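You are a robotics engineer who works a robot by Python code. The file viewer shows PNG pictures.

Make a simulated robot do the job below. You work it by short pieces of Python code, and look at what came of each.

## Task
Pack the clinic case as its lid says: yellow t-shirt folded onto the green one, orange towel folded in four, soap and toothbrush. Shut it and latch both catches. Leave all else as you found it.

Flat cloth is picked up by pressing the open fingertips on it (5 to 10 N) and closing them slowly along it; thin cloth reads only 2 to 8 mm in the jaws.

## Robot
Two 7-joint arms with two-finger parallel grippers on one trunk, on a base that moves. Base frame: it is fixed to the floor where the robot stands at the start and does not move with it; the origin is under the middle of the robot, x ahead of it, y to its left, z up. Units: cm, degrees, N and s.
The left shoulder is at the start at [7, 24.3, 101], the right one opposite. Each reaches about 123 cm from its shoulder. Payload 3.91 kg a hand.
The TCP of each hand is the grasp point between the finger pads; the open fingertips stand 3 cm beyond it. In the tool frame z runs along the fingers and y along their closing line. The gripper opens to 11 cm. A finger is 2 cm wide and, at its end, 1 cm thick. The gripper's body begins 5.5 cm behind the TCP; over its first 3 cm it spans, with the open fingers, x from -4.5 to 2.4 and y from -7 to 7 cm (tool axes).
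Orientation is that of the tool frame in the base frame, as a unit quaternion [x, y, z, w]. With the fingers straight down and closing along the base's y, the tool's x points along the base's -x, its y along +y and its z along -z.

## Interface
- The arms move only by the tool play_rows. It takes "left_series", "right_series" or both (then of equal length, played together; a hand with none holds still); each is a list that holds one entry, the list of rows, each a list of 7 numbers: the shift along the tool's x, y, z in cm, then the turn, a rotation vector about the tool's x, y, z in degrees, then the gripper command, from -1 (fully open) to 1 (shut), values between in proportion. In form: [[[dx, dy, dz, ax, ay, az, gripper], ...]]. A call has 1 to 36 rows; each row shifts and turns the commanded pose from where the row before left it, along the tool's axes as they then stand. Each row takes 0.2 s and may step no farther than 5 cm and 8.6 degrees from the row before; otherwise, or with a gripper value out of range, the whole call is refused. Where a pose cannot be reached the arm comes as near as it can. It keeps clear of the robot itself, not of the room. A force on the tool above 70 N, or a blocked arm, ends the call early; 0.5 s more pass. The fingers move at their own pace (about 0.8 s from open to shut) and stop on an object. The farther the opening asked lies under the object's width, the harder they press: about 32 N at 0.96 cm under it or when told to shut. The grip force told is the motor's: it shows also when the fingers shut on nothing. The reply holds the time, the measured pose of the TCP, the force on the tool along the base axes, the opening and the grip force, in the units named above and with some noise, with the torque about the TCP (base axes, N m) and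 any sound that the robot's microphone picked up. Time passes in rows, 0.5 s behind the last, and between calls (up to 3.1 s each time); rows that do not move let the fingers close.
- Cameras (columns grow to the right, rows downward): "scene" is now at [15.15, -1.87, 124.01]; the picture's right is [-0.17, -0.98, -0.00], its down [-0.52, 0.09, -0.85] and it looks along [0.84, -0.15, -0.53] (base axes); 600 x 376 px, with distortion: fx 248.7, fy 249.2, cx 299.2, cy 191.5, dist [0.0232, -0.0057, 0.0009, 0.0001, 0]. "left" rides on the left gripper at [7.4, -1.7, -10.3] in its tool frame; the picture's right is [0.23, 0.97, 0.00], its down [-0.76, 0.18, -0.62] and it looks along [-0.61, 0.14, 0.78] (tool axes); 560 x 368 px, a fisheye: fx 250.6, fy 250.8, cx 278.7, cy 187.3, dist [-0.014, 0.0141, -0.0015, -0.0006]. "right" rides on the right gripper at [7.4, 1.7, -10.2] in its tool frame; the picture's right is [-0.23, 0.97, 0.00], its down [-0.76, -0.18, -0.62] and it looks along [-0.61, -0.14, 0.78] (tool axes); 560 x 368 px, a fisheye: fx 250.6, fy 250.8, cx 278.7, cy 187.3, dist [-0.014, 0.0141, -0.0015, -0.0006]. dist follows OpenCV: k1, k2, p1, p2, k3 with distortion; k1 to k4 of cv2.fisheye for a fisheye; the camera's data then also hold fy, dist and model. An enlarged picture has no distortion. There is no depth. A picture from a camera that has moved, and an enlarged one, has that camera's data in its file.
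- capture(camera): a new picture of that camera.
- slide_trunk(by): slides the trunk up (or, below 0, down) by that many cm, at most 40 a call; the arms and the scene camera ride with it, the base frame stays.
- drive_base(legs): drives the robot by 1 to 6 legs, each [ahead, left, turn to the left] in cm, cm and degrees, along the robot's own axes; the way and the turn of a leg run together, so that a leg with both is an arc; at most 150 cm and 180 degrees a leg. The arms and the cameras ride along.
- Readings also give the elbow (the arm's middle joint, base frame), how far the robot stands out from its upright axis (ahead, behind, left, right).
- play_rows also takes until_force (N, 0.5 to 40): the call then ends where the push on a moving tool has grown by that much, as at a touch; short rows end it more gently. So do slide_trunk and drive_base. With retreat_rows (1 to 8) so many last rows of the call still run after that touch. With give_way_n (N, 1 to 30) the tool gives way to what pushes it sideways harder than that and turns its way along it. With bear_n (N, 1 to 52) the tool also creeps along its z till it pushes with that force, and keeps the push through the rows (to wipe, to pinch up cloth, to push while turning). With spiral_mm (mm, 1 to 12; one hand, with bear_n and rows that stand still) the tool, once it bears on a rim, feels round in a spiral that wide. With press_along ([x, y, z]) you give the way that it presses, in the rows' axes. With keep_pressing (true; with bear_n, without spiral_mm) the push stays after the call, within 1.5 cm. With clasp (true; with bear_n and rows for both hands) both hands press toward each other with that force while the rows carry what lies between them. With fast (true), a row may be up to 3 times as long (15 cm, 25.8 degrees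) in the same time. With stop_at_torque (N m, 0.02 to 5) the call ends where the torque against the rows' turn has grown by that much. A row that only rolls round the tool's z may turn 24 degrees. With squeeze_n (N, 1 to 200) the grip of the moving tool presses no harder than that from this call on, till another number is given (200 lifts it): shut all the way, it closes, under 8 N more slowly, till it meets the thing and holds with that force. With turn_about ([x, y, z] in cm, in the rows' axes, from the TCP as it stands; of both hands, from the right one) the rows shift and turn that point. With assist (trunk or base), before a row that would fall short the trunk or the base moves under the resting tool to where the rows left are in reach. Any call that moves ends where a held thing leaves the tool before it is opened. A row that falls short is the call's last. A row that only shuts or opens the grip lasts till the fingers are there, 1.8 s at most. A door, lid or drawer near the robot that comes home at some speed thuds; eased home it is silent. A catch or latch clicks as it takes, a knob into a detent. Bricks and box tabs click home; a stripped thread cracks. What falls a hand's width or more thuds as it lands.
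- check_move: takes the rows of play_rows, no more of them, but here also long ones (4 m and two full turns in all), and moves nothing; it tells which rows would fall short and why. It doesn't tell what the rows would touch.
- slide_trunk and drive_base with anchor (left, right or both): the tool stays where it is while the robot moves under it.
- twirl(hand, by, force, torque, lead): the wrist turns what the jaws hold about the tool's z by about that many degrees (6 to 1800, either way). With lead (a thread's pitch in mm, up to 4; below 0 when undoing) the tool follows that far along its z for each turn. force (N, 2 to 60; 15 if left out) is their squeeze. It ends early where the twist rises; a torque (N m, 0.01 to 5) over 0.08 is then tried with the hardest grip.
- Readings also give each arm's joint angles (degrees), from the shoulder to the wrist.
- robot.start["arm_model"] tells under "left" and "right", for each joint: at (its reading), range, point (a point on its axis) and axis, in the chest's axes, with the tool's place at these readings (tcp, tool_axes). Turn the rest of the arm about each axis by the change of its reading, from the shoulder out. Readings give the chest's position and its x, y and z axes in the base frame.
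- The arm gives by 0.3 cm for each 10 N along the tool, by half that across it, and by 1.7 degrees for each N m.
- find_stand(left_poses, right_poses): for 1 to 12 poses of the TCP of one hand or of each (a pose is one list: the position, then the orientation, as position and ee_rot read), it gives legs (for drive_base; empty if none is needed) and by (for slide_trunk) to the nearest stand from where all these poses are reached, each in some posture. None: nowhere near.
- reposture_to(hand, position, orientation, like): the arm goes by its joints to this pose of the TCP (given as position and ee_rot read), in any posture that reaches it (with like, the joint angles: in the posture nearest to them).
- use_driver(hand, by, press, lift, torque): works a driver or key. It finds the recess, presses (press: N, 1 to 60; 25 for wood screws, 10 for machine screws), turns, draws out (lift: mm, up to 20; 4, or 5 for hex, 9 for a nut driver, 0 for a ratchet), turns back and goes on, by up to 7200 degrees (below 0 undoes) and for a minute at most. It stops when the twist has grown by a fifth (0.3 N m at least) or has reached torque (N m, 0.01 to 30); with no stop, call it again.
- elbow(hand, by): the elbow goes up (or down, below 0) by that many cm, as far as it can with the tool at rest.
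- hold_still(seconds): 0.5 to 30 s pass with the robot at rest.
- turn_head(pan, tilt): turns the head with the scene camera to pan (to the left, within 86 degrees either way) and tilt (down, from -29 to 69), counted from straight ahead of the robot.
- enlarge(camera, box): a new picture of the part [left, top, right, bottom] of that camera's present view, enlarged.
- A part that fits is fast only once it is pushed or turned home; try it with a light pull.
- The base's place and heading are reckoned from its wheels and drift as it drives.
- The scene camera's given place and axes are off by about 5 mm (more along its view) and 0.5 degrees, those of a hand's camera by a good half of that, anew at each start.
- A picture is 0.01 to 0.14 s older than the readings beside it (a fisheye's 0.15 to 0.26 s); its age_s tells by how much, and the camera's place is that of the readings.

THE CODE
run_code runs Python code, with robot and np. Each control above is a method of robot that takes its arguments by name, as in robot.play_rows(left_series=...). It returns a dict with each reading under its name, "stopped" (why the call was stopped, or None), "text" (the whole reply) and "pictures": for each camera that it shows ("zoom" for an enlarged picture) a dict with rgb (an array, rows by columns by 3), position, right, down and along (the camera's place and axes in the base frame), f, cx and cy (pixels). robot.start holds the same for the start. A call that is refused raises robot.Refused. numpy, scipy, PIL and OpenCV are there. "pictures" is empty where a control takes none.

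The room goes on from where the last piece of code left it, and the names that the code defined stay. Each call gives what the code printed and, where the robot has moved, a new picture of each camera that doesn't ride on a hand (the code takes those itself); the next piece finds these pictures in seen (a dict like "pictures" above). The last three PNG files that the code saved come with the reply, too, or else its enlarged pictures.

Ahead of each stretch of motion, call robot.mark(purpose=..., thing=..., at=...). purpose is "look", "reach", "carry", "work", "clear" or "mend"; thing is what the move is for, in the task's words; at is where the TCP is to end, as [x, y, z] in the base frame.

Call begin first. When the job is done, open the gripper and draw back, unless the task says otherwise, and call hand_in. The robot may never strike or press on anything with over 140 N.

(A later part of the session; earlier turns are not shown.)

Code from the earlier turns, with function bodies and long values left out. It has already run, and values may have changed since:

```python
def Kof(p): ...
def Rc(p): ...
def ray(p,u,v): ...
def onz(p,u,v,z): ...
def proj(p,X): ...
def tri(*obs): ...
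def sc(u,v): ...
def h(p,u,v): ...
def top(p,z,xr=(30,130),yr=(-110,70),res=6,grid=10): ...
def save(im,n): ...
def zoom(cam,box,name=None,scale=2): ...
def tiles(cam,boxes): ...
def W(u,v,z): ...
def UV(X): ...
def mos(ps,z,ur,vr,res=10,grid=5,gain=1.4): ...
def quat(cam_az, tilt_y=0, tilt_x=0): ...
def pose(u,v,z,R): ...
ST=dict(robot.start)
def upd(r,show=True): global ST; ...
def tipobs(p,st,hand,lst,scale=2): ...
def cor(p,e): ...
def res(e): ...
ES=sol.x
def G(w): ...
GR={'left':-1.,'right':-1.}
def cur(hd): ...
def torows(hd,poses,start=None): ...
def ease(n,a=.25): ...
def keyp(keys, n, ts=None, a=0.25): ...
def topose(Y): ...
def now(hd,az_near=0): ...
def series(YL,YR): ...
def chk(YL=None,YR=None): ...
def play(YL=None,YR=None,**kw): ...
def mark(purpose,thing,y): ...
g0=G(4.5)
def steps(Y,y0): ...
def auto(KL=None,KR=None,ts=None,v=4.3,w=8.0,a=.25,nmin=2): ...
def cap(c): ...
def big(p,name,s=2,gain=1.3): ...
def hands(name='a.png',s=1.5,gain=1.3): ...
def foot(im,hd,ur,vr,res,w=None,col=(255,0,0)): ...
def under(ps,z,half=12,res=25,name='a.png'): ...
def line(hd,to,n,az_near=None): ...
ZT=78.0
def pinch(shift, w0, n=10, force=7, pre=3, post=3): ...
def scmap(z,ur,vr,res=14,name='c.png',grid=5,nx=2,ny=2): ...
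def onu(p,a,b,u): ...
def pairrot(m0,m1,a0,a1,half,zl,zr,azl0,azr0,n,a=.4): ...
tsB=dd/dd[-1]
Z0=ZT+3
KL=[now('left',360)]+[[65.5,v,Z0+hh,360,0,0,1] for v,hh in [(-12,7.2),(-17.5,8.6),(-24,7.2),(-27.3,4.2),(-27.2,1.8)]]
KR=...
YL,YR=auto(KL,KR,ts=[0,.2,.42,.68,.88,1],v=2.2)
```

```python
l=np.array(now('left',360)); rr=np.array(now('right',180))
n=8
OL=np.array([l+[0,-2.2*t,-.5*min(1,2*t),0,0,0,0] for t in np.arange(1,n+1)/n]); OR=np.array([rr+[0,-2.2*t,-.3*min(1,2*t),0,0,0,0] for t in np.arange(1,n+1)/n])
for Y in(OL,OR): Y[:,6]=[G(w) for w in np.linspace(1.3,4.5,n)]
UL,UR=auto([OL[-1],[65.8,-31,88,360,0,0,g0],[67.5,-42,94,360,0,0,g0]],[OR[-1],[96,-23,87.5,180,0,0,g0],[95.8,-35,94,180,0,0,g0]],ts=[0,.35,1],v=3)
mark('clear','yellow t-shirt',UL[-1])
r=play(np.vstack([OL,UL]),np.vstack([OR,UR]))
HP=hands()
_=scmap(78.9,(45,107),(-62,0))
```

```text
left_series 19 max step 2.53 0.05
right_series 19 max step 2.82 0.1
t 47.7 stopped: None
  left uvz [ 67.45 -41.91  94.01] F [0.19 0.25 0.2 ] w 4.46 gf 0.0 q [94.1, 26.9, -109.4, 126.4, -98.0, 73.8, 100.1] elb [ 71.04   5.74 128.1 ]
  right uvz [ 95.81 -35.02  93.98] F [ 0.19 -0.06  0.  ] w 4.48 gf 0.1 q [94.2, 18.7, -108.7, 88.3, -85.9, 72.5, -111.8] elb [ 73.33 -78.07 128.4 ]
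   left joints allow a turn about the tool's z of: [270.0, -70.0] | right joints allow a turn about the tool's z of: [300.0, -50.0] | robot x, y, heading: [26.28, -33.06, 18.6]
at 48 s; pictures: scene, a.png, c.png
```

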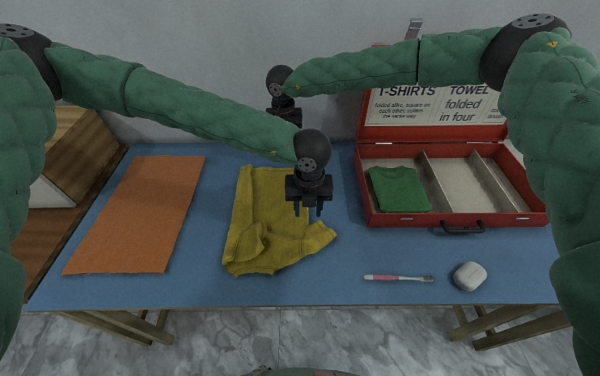

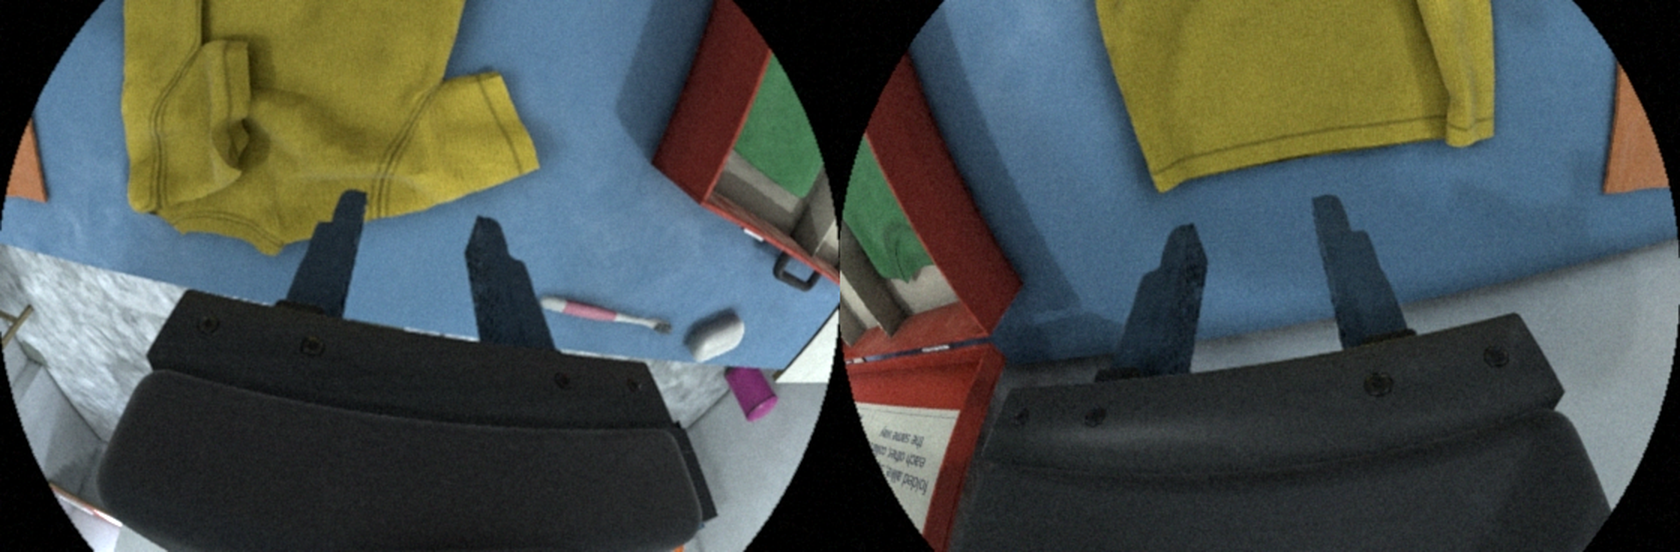

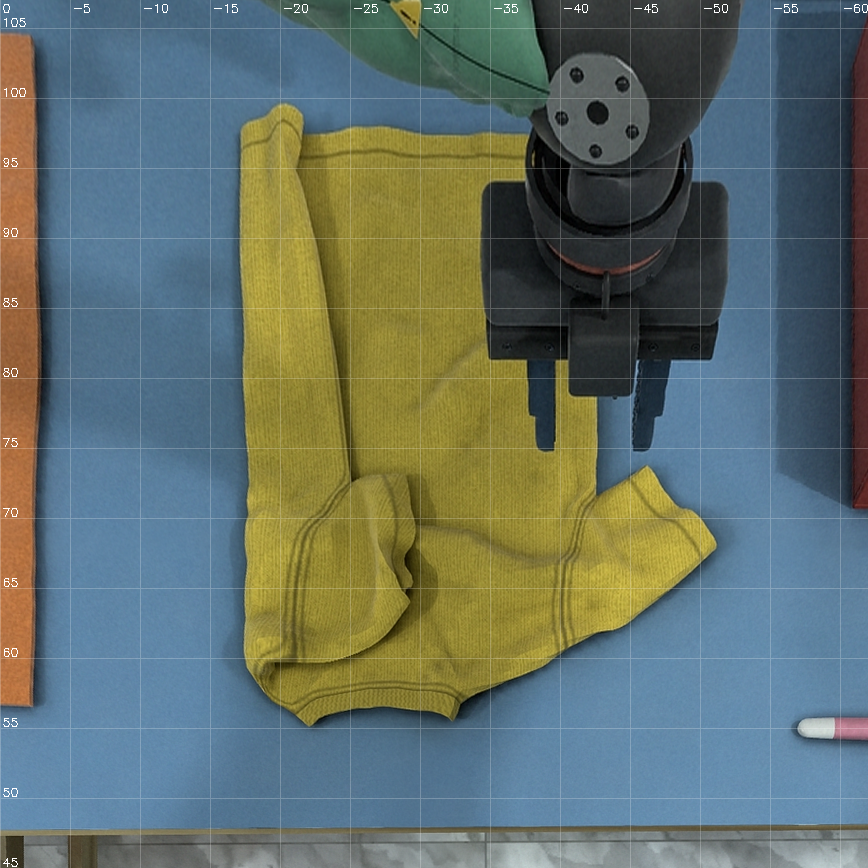

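```python
z=cor(zoom('scene',[205,155,345,285],'a.png'),ES)
zl=zoom('left',[80,10,260,180],'b.png',1)
zr=zoom('right',[330,10,470,130],'c.png',1)
```

```text
at 48 s; pictures: a.png, b.png, c.png
```

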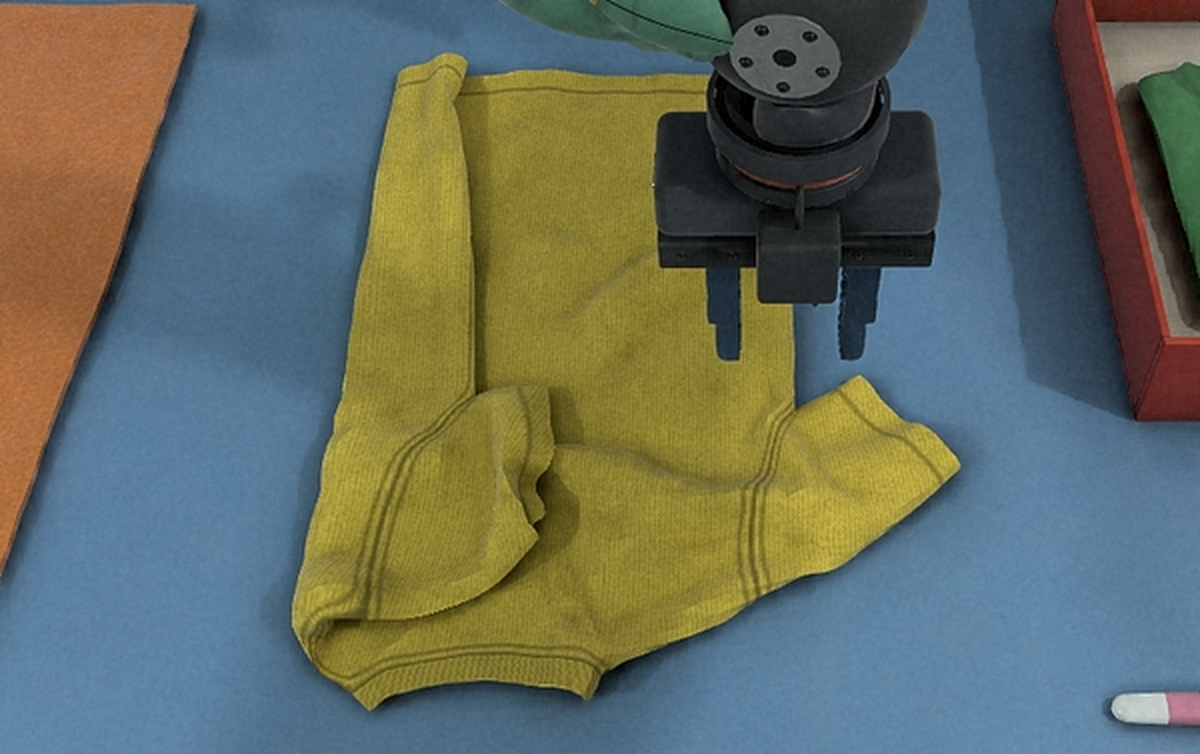

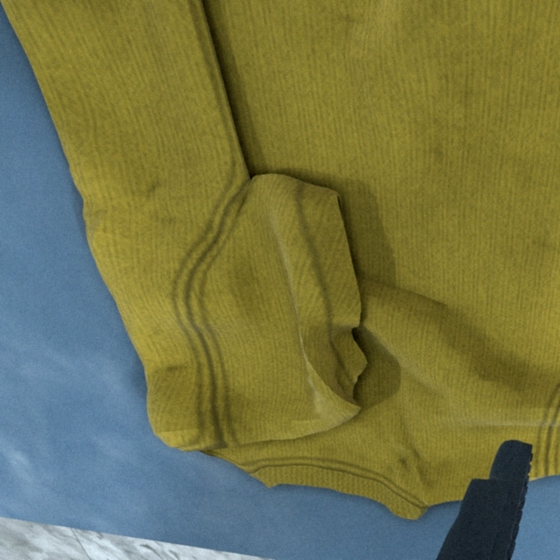

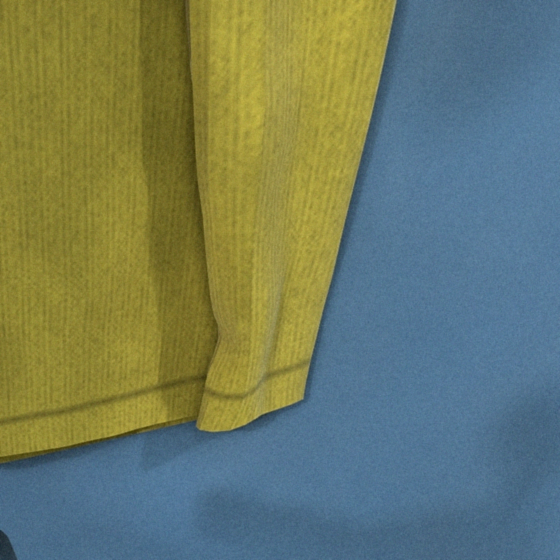

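```python
g1=G(3.8)
YL,YR=auto([now('left',360),[68.2,-46.8,87,360,0,0,g1],[68.2,-47.1,83.2,360,0,0,g1]],[now('right',180),[95.6,-39.2,87,180,0,0,g1],[95.6,-39.5,83.2,180,0,0,g1]],ts=[0,.68,1],v=2.8)
mark('reach','yellow t-shirt',[68.2,-47.1,81.3])
r=play(YL,YR)
HP=hands('b.png')
under([('left',HP[0]),('right',HP[1])],79)
```

```text
left_series 6 max step 2.78 0.11
right_series 6 max step 2.56 0.06
t 50.1 stopped: None
  left uvz [ 68.26 -47.09  83.21] F [-0.22  0.29  0.2 ] w 3.86 gf 0.0 q [86.1, 19.4, -113.6, 117.6, -106.2, 70.2, 101.9] elb [ 73.17  -0.78 120.9 ]
  right uvz [ 95.58 -39.55  83.21] F [ 0.19 -0.06  0.1 ] w 3.78 gf 0.1 q [88.0, 20.9, -112.2, 86.9, -91.2, 66.9, -113.1] elb [ 72.72 -80.18 122.7 ]
   left joints allow a turn about the tool's z of: [270.0, -90.0] | right joints allow a turn about the tool's z of: [280.0, -50.0] | robot x, y, heading: [26.28, -33.06, 18.6]
at 50 s; pictures: scene, b.png, a.png
```

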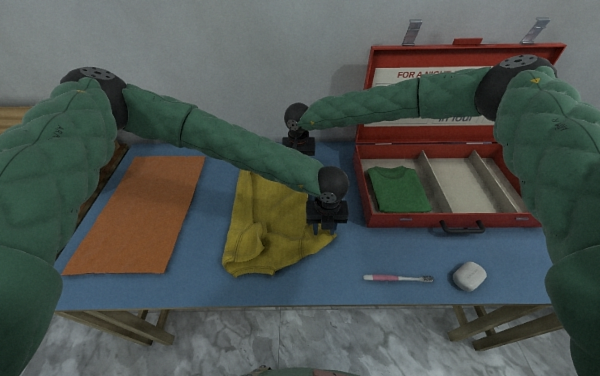

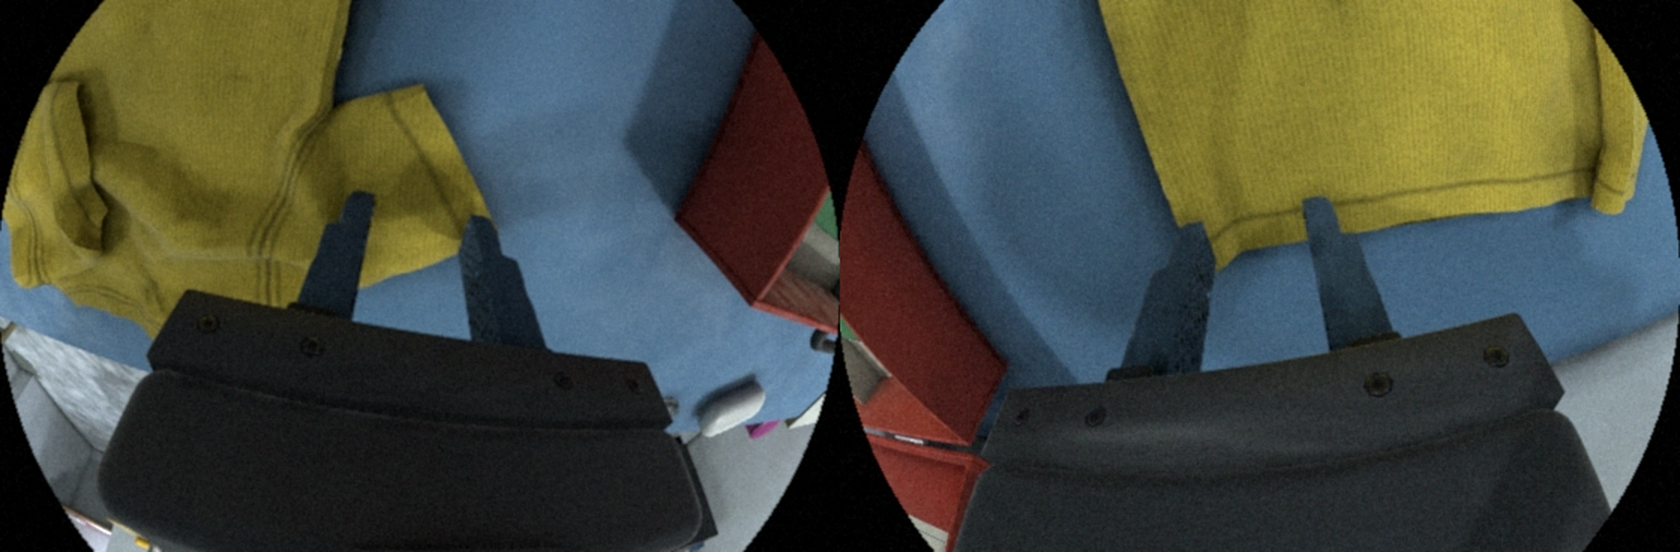

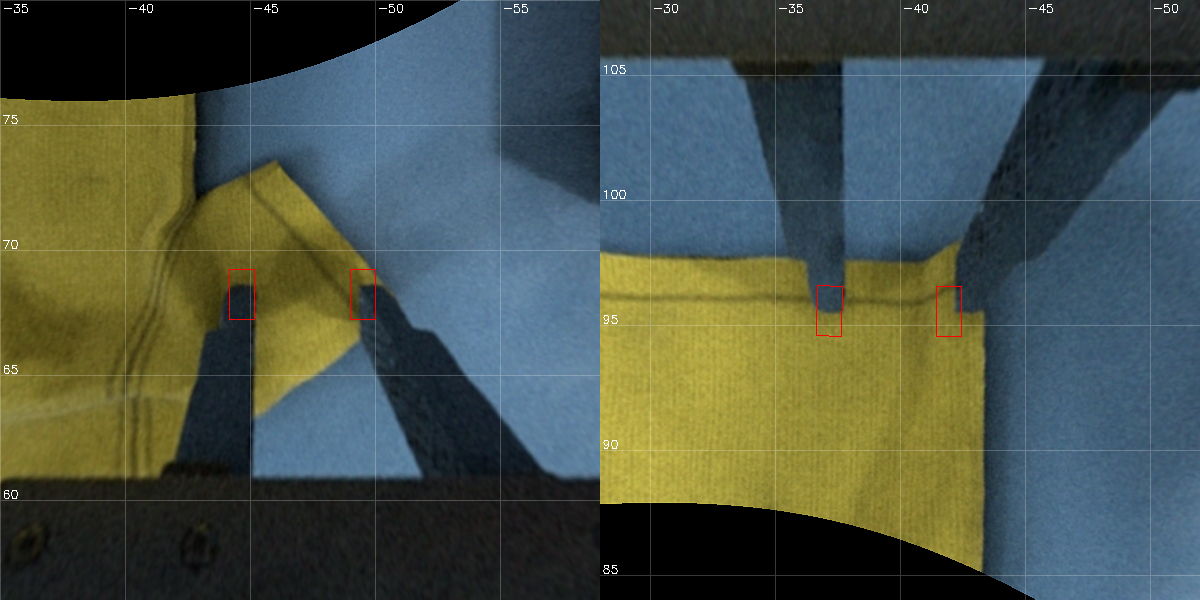

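```python
YL,YR=auto([now('left',360),[67.9,-47.1,81.45,360,0,0,g1]],[now('right',180),[95.6,-40.0,81.45,180,0,0,g1]],v=.7)
r=play(YL,YR)
mark('work','yellow t-shirt',[67.9,-45.2,81.2])
r=pinch({'left':(0,1.9),'right':(0,1.9)},3.8,n=7)
HP=hands()
_=scmap(78.9,(45,107),(-62,0))
```

```text
left_series 4 max step 0.57 0.04
right_series 4 max step 0.58 0.12
t 51.4 stopped: None
  left uvz [ 67.96 -47.05  81.52] F [0.41 0.28 2.  ] w 3.75 gf 0.1 q [84.8, 19.2, -114.3, 116.9, -107.6, 69.7, 102.1] elb [ 73.11  -0.97 119.7 ]
  right uvz [ 95.64 -39.97  81.43] F [ 0.28 -0.1   0.4 ] w 3.78 gf 0.0 q [86.9, 20.9, -112.7, 86.3, -92.4, 65.7, -113.7] elb [ 72.63 -80.15 121.7 ]
   left joints allow a turn about the tool's z of: [280.0, -100.0] | right joints allow a turn about the tool's z of: [290.0, -50.0] | robot x, y, heading: [26.28, -33.05, 18.6]
t 54.3 stopped: None
  left uvz [ 67.97 -45.23  81.44] F [ 0.57 -1.46  6.1 ] w 0.65 gf 3.7 q [84.7, 21.4, -114.5, 118.1, -108.3, 69.2, 101.4] elb [ 72.42   1.06 119.6 ]
  right uvz [ 95.68 -38.09  81.26] F [-1.02 -1.45  7.  ] w 0.35 gf 32.0 q [86.4, 19.1, -112.3, 84.9, -92.4, 66.1, -112.9] elb [ 73.08 -78.51 121.3 ]
   left joints allow a turn about the tool's z of: [280.0, -100.0] | right joints allow a turn about the tool's z of: [280.0, -50.0] | robot x, y, heading: [26.28, -33.05, 18.6]
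at 54 s; pictures: scene, a.png, c.png
```

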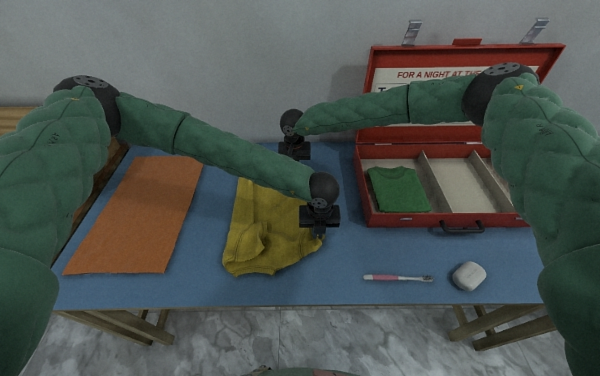

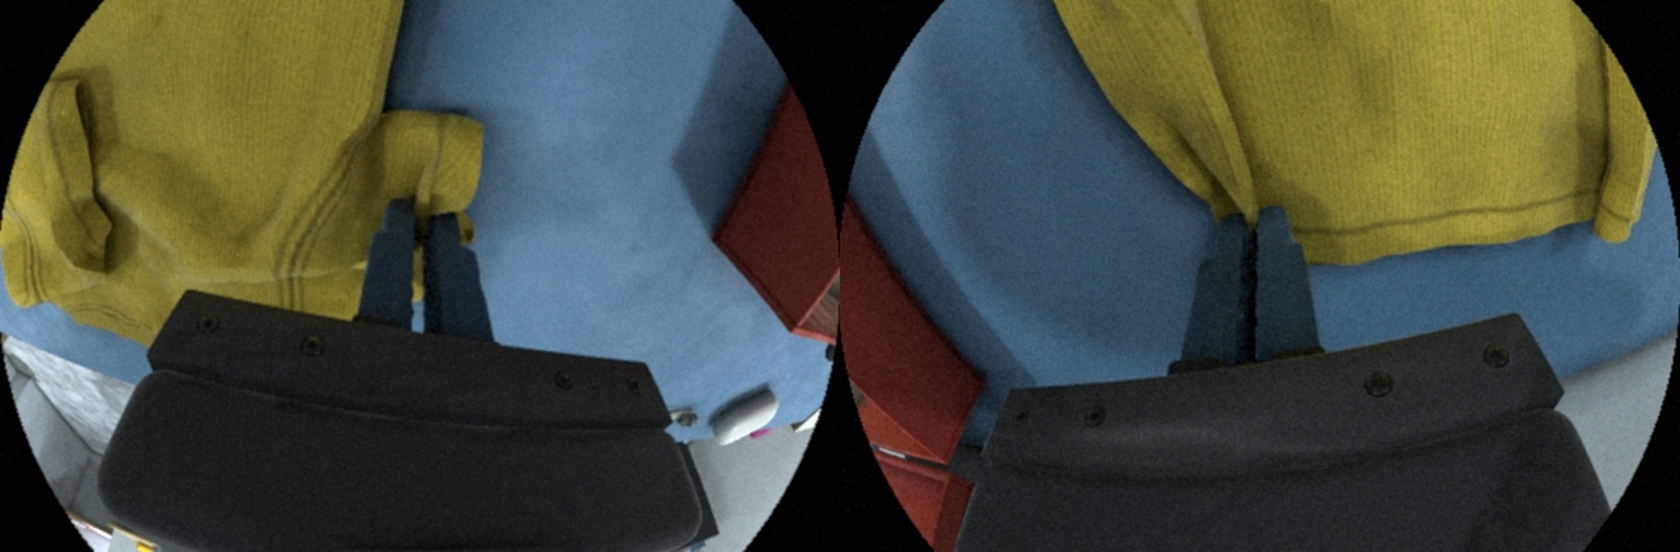

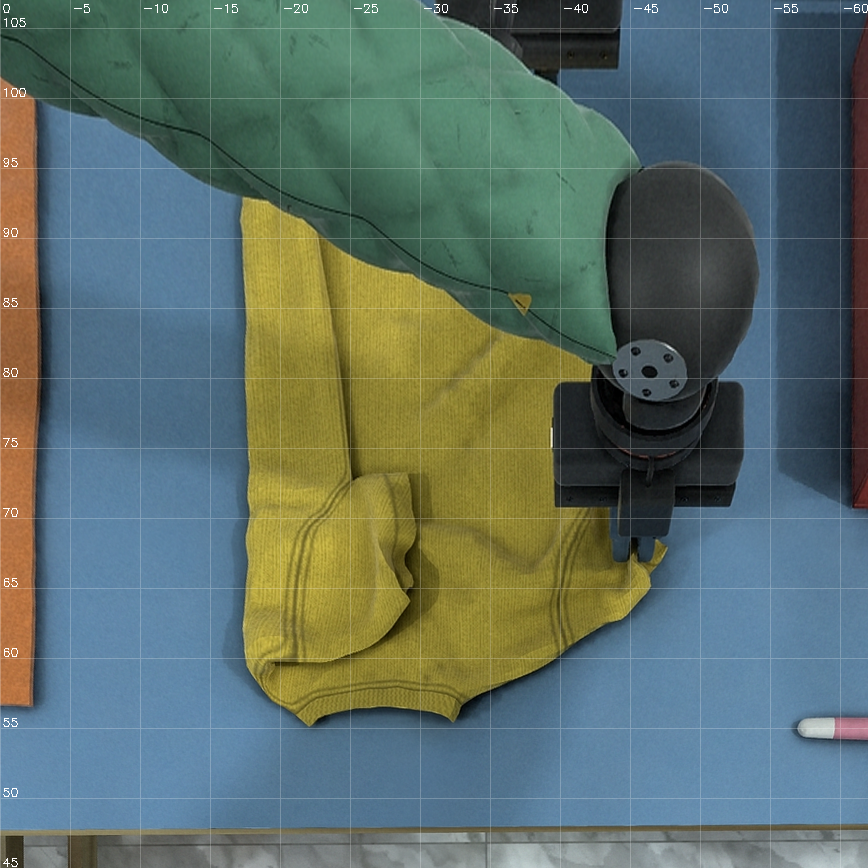

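```python
def tip2tcp(Y):
    Y=np.array(Y,float)
    for y in Y: y[:3]-=UV(quat(*y[3:6]).apply([0,0,3]))
    return Y
def nowtip(hd,az):
    y=np.array(now(hd,az)); y[:3]+=UV(cur(hd)[1].apply([0,0,3])); return list(y)
def autot(KL=None,KR=None,ts=None,v=4.3,w=8.0,a=.25,nmin=2):
    for n in range(nmin,200):
        Ys=[None if K is None else tip2tcp(keyp(K,n,ts,a)) for K in (KL,KR)]
        if all(Y is None or (lambda s:s[0]<=v and s[1]<=w)(steps(Y,tip2tcp(K[:1])[0])) for Y,K in zip(Ys,(KL,KR))): return Ys
KL=[nowtip('left',360)]+[[u,v,ZT+hh,360,0,-t,1] for u,v,hh,t in [(66.2,-44.6,4.5,8),(65.4,-40.7,8.6,18),(65.3,-35,10,28),(65.3,-29.5,8.2,38),(65.3,-26.4,5,44),(65.3,-25.8,3.2,45)]]
KR=[nowtip('right',180)]+[[95.7,v,ZT+hh,180,0,t,1] for v,hh,t in [(-37.9,1.6,8),(-37.1,2.6,18),(-35.7,3,28),(-34,2.8,38),(-33.1,2.1,44),(-32.9,1.6,45)]]
YL,YR=autot(KL,KR,ts=[0,.16,.34,.53,.72,.9,1],v=2.5)
c=chk(YL,YR)
if 'every row' in c['text']:
    mark('work','yellow t-shirt',YL[-1])
    r=play(YL,YR)
    HP=hands()
    _=scmap(78.9,(45,107),(-62,0))
```

```text
left_series 19 max step 2.4 3.76
right_series 19 max step 0.82 3.76
every row is in reach
left_series 19 max step 2.4 3.76
right_series 19 max step 0.82 3.76
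t 58.8 stopped: None
  left uvz [ 65.3  -23.48  83.21] F [ 0.73  0.28 -0.3 ] w 0.35 gf 31.9 q [76.4, 64.0, -112.9, 128.7, -91.0, 26.9, 51.6] elb [ 46.96  31.68 118.1 ]
  right uvz [ 95.59 -30.57  81.47] F [-1.64  0.76  3.7 ] w 0.35 gf 31.9 q [88.0, -6.2, -125.6, 64.2, -91.7, 99.4, -109.6] elb [ 74.47 -55.24 121.8 ]
   left joints allow a turn about the tool's z of: [220.0, -120.0] | right joints allow a turn about the tool's z of: [280.0, -60.0] | robot x, y, heading: [26.28, -33.05, 18.6]
at 59 s; pictures: scene, a.png, c.png
```

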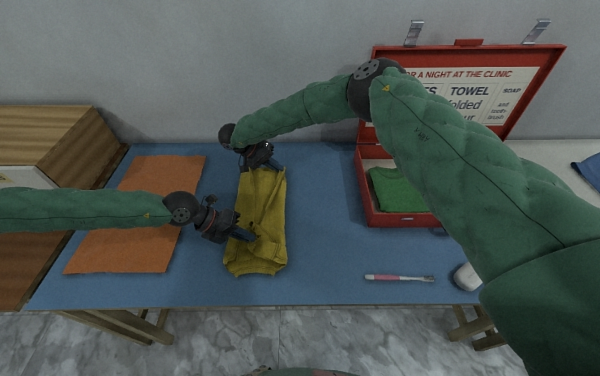

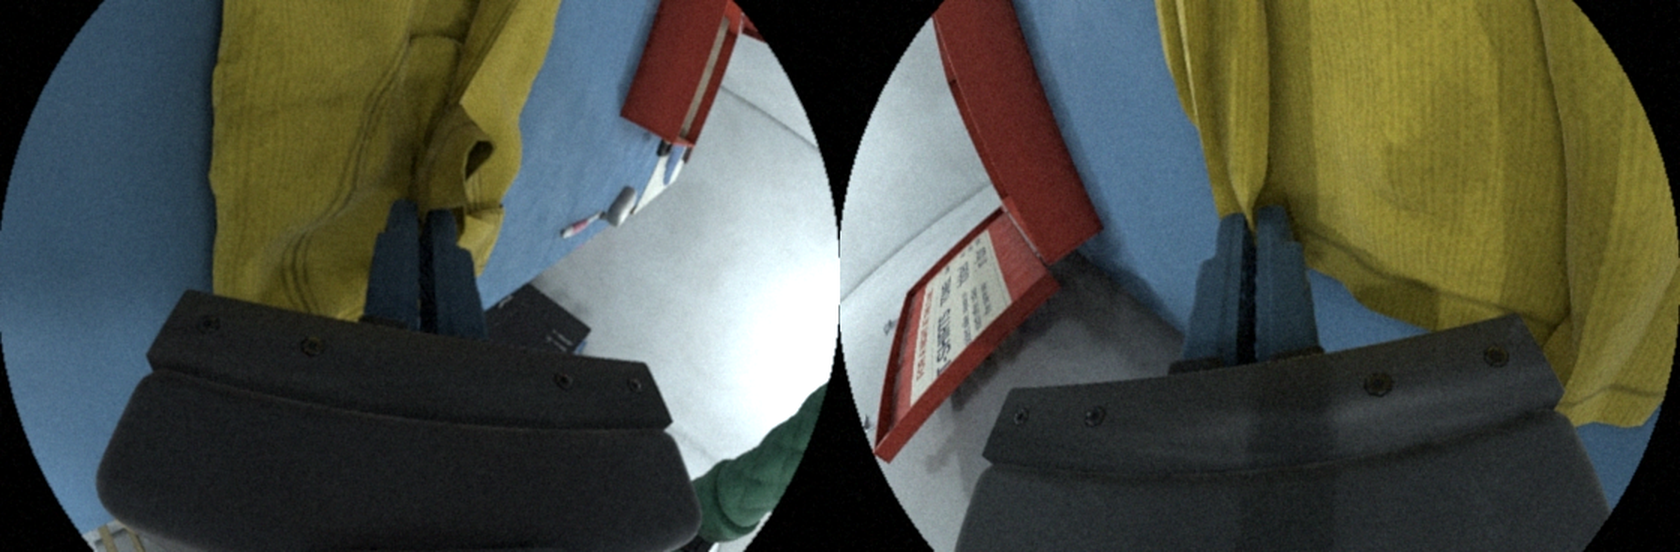

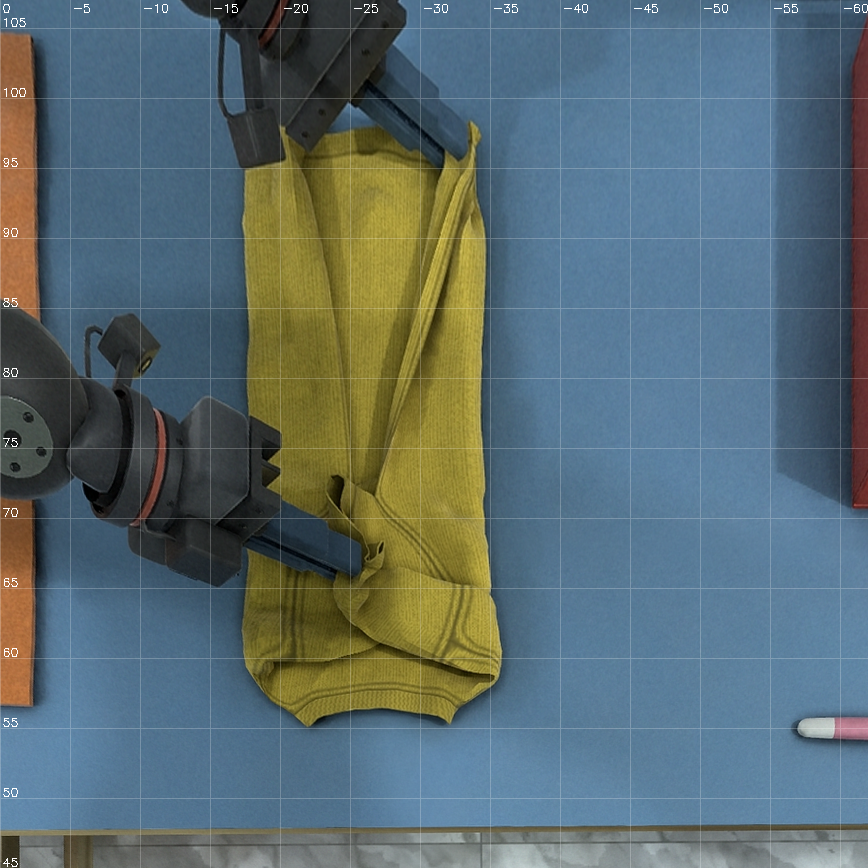

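```python
def letgo(hd,az,w=2.4,n=3,back=4.5,low=None,pre=None):
    # open with the lower finger at rest, then slide out along the fingers
    y=np.array(now(hd,az)); R=quat(*y[3:6]); ey=UV(R.apply([0,1,0])); ez=UV(R.apply([0,0,1]))
    if low is None: up=ey*np.sign(ey[2]) if abs(ey[2])>.1 else ey*0
    else: up=ey*np.sign(ey@np.array(low,float))
    Y=[]
    if pre is not None:
        for k in(1,2): q=y.copy(); q[:3]+=np.array(pre)*k/2; Y.append(q)
        y=Y[-1]
    w0=ST[hd+'_gripper_width']
    for k in range(1,n+1):
        ww=1.4+(w-1.4)*(k-1)/max(n-1,1); q=y.copy(); q[:3]+=up*(ww-w0)/2; q[6]=G(ww); Y.append(q)
    Y.append(Y[-1].copy())
    e=Y[-1].copy(); e[:3]-=ez*back
    return np.array(Y),e
OL,eL=letgo('left',360,pre=[0,.2,-1]); OR,eR=letgo('right',180,pre=[0,0,0])
UL,UR=auto([OL[-1],eL,[66,-10,94,335,0,-25,g1],[68,2,102,300,0,0,g1]],[OR[-1],eR,[95.3,-25.5,90,145,0,20,g1],[94.8,-26,91,90,0,0,g1]],ts=[0,.2,.55,1],v=3.5)
YL=np.vstack([OL,UL]);YR=np.vstack([OR,UR])
c=chk(YL,YR)
if 'every row' in c['text']:
    mark('clear','yellow t-shirt',YR[-1])
    r=play(YL,YR)
    HP=hands()
    _=scmap(79.2,(45,107),(-62,0))
```

```text
left_series 32 max step 2.05 5.91
right_series 32 max step 0.97 7.94
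every row is in reach
left_series 32 max step 2.05 5.91
right_series 32 max step 0.97 7.94
t 66.2 stopped: None
  left uvz [ 67.94   1.73 102.08] F [0.03 0.09 0.  ] w 3.86 gf 0.0 q [98.3, 81.6, -104.2, 132.6, -93.8, 85.0, -8.7] elb [ 32.87  37.47 126.5 ]
  right uvz [ 94.91 -26.11  90.84] F [ 0.41 -0.03  0.  ] w 3.7 gf 0.1 q [92.1, 10.0, -109.7, 82.0, -85.0, 71.1, -19.6] elb [ 75.   -69.98 126.5 ]
   left joints allow a turn about the tool's z of: [160.0, -180.0] | right joints allow a turn about the tool's z of: [190.0, -150.0] | robot x, y, heading: [26.28, -33.05, 18.6]
at 66 s; pictures: scene, a.png, c.png
```

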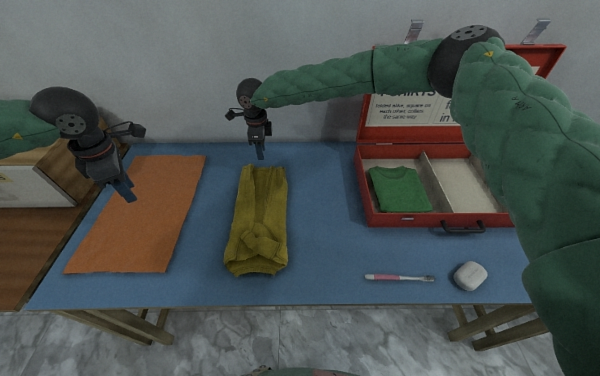

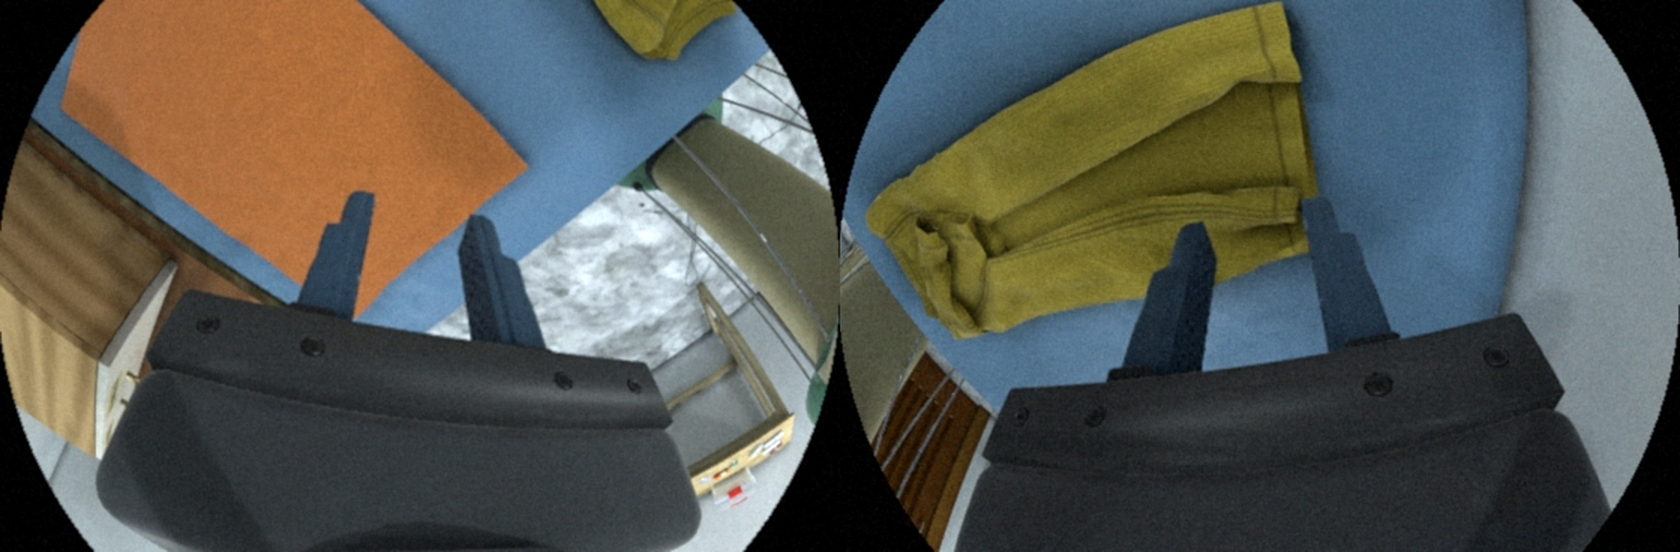

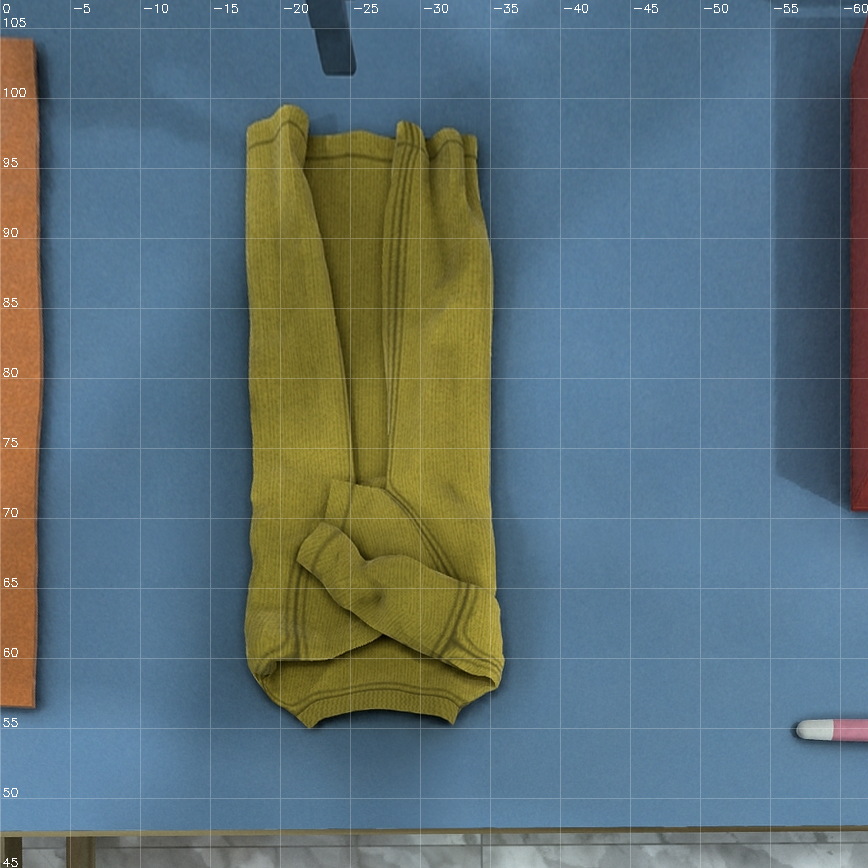

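```python
def pinch(shift,w0,n=7,force=7,pre=2,post=4):
    kw={}
    for hd,(du,dv) in shift.items():
        p,R=cur(hd); w=w0[hd] if isinstance(w0,dict) else w0
        ws=list(np.linspace(w,1.3,n)[1:])+[0.]; D=R.inv().apply(W(du,dv,0)); prev=w; rows=[[0,0,0,0,0,0,G(w)]]*pre
        for x in ws:
            d=D*(prev-x)/w; prev=x; rows.append([float(d[0]),float(d[1]),float(d[2]),0,0,0,G(x)])
        kw[hd+'_series']=[rows+[[0,0,0,0,0,0,1.]]*post]; GR[hd]=1.
    return upd(robot.play_rows(**kw,bear_n=force))
g2=G(4.2)
_,YR=auto(None,[now('right',90),[94.1,-25.5,83.5,90,0,0,g2],[94.1,-25.5,81.5,90,0,0,g2]],ts=[0,.6,1],v=2.2)
mark('reach','yellow t-shirt',YR[-1])
r=play(None,YR)
hp=cap('right'); under([('right',hp)],78.7,name='b.png')
mark('work','yellow t-shirt',[92.1,-25.5,81.3])
r=pinch({'right':(-2,0)},4.2)
big(cap('right'),'a.png')
```

```text
right_series 8 max step 2.09 0.19
t 68.2 stopped: None
  left uvz [ 67.94   1.73 102.07] F [ 0.06  0.19 -0.2 ] w 3.86 gf 0.1 q [98.2, 81.5, -104.2, 132.6, -93.9, 84.9, -8.7] elb [ 32.87  37.47 126.6 ]
  right uvz [ 94.06 -25.51  81.57] F [0.22 0.03 0.1 ] w 4.08 gf 0.0 q [86.9, 7.9, -113.2, 79.1, -89.2, 65.6, -18.4] elb [ 74.97 -68.17 121.4 ]
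   right joints allow a turn about the tool's z of: [190.0, -150.0] | robot x, y, heading: [26.28, -33.05, 18.6]
t 71.0 stopped: None
  left uvz [ 67.94   1.73 102.08] F [ 0.   0.  -0.1] w 3.86 gf 0.1 q [98.2, 81.5, -104.2, 132.5, -93.9, 84.9, -8.7] elb [ 32.87  37.47 126.6 ]
  right uvz [ 92.26 -25.47  81.23] F [ 1.52 -0.19  5.9 ] w 0.43 gf 6.5 q [86.9, 8.4, -113.5, 81.6, -90.3, 65.3, -16.0] elb [ 74.94 -68.58 121.4 ]
   right joints allow a turn about the tool's z of: [190.0, -150.0] | robot x, y, heading: [26.28, -33.05, 18.6]
at 71 s; pictures: scene, b.png, a.png
```

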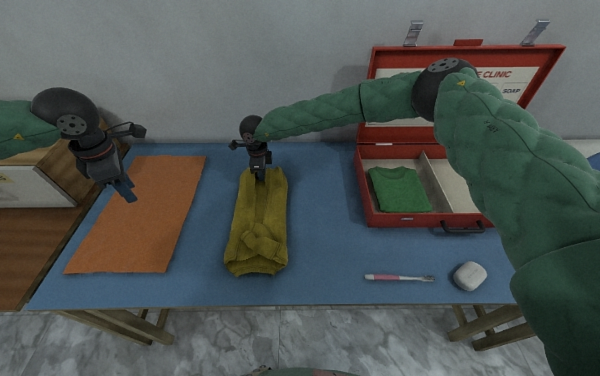

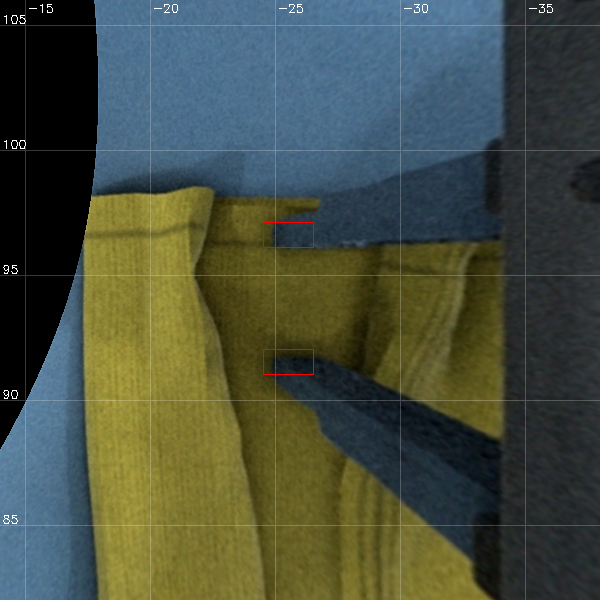

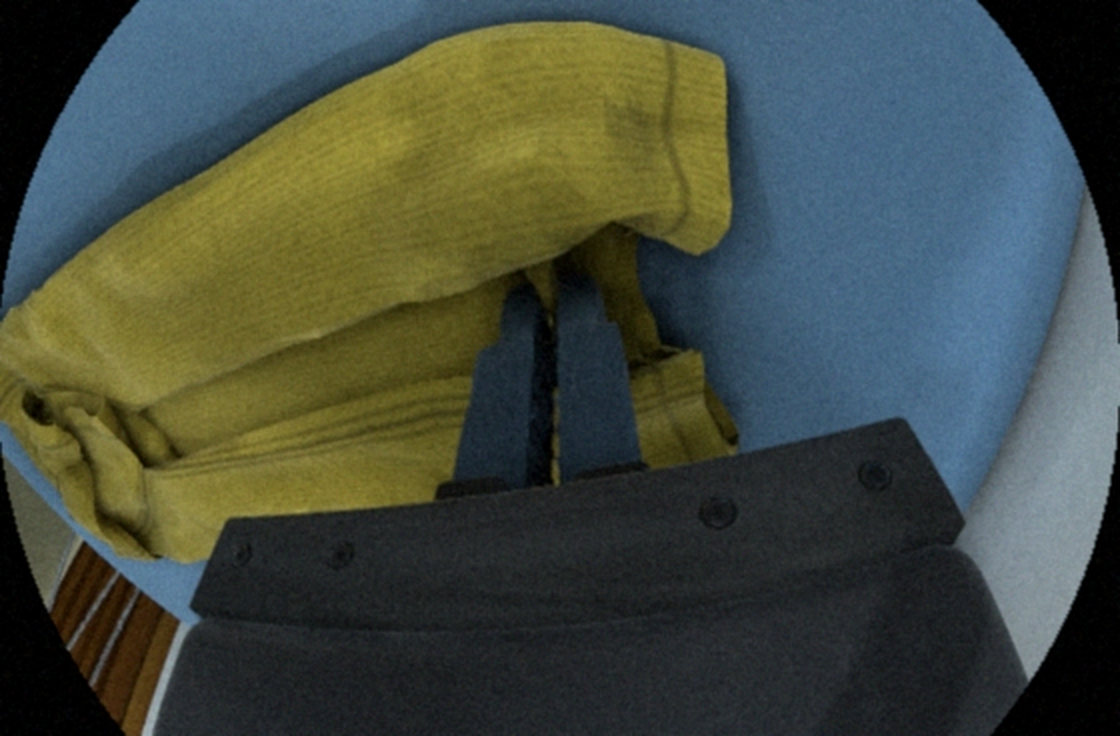

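```python
KR=[nowtip('right',90)]+[[u,v,ZT+hh,90,0,-t,1] for u,v,hh,t in [(91.3,-25.6,5.5,8),(87,-25.7,11,18),(78,-25.9,14,30),(69,-26,11.5,40),(64.2,-26,6.8,45),(63,-26,4,45)]]
_,YR=autot(None,KR,ts=[0,.14,.3,.52,.73,.9,1],v=2.8)
c=chk(None,YR)
if 'every row' in c['text']:
    mark('work','yellow t-shirt',YR[-1])
    r=play(None,YR)
    big(cap('right'),'a.png'); big(cap('left'),'b.png')
    _=scmap(80,(45,107),(-62,0))
```

```text
right_series 23 max step 2.74 3.54
every row is in reach
right_series 23 max step 2.74 3.54
t 75.9 stopped: None
  left uvz [ 67.94   1.74 102.07] F [-0.03  0.22 -0.2 ] w 3.86 gf 0.1 q [98.1, 81.3, -104.3, 132.4, -94.0, 84.8, -8.6] elb [ 33.06  37.41 126.7 ]
  right uvz [ 60.7  -26.04  83.75] F [0.76 1.01 0.4 ] w 0.41 gf 6.1 q [90.9, -3.7, -128.7, 126.6, -144.1, 94.9, 54.1] elb [ 74.91 -57.71 124.5 ]
   right joints allow a turn about the tool's z of: [140.0, -70.0] | robot x, y, heading: [26.28, -33.05, 18.6]
at 77 s; pictures: scene, a.png, b.png, c.png
```

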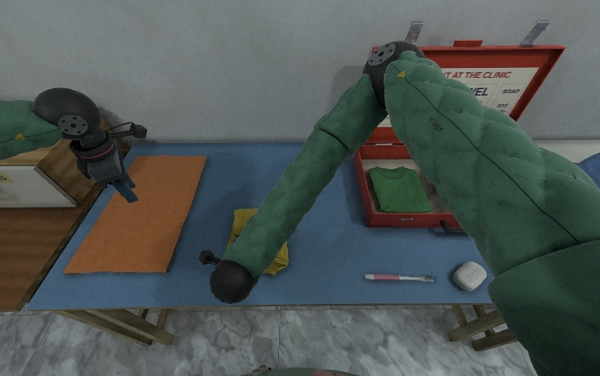

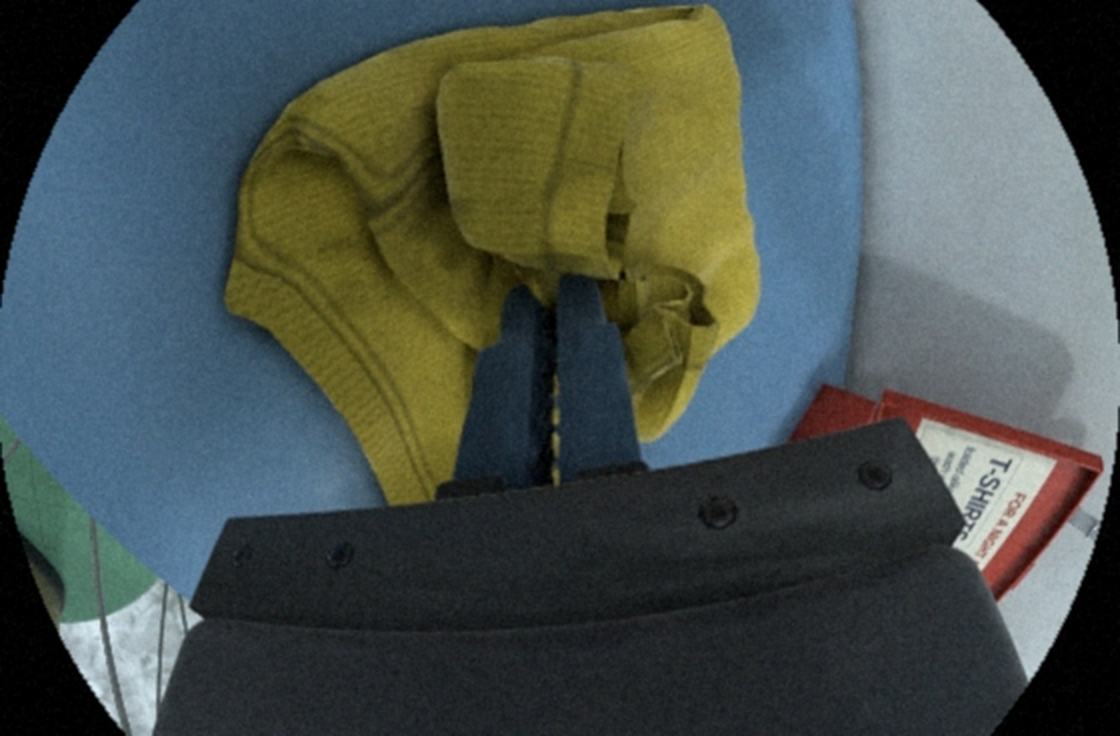

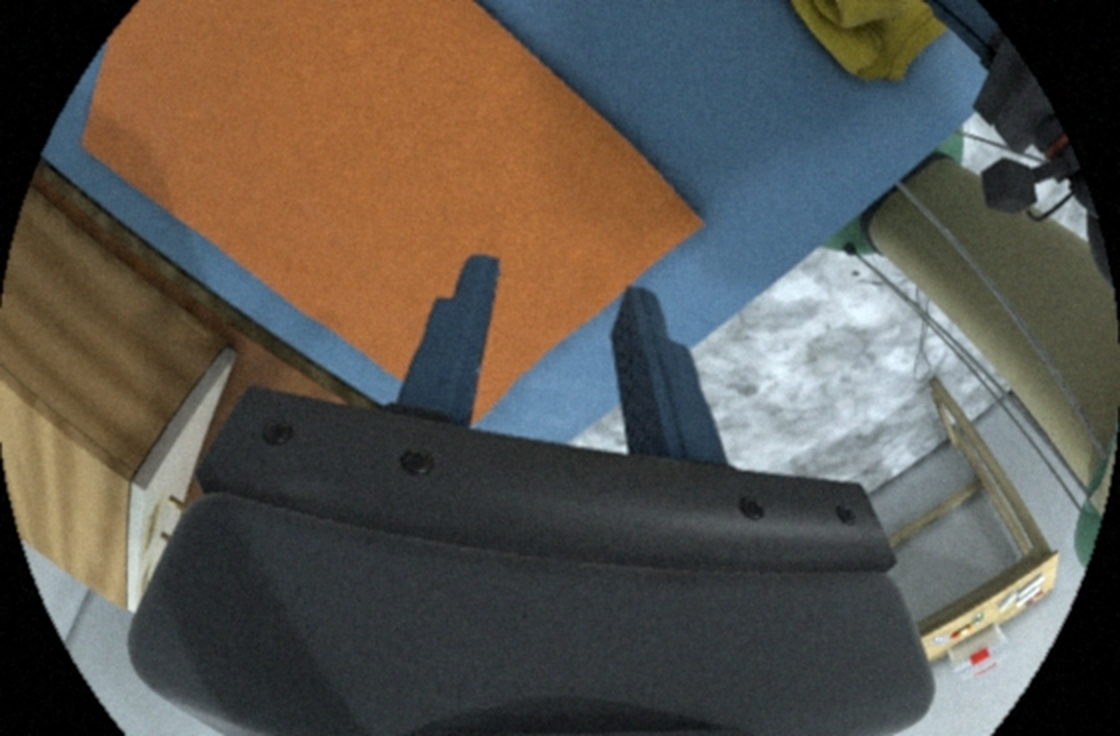

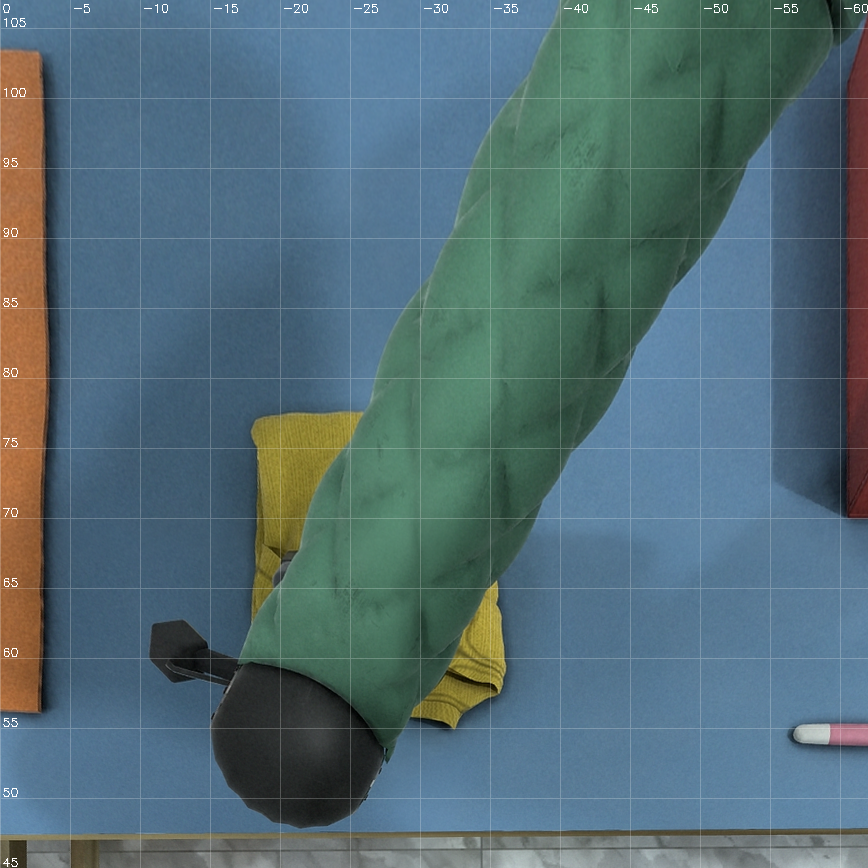

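```python
OR,eR=letgo('right',90,w=2.6,pre=[-.3,0,-.5],back=4.5)
eR[2]-=1.2; eR[0]-=1.0
_,UR=auto(None,[OR[-1],eR,[61,-27,93,90,0,-22,g2],[76,-27,93,90,0,0,g2]],ts=[0,.25,.58,1],v=3.3)
YR=np.vstack([OR,UR])
c=chk(None,YR)
if 'every row' in c['text']:
    mark('clear','yellow t-shirt',YR[-1])
    r=play(None,YR)
    hp=cap('right'); big(hp,'a.png'); zoom('scene',[205,190,325,290],'b.png')
    _=scmap(80,(45,90),(-50,-5),res=20)
```

```text
right_series 22 max step 3.09 7.26
every row is in reach
right_series 22 max step 3.09 7.26
t 81.6 stopped: None
  left uvz [ 67.93   1.72 102.09] F [-0.03  0.22 -0.3 ] w 3.86 gf 0.1 q [98.1, 81.5, -104.3, 132.5, -94.1, 84.7, -8.8] elb [ 32.87  37.47 126.7 ]
  right uvz [ 75.96 -27.    92.98] F [-0.06 -0.19  0.  ] w 4.21 gf 0.0 q [93.8, 15.3, -109.0, 109.1, -93.3, 71.7, 3.7] elb [ 74.07 -74.94 128.3 ]
   right joints allow a turn about the tool's z of: [170.0, -170.0] | robot x, y, heading: [26.28, -33.05, 18.6]
at 82 s; pictures: scene, a.png, b.png, c.png
```

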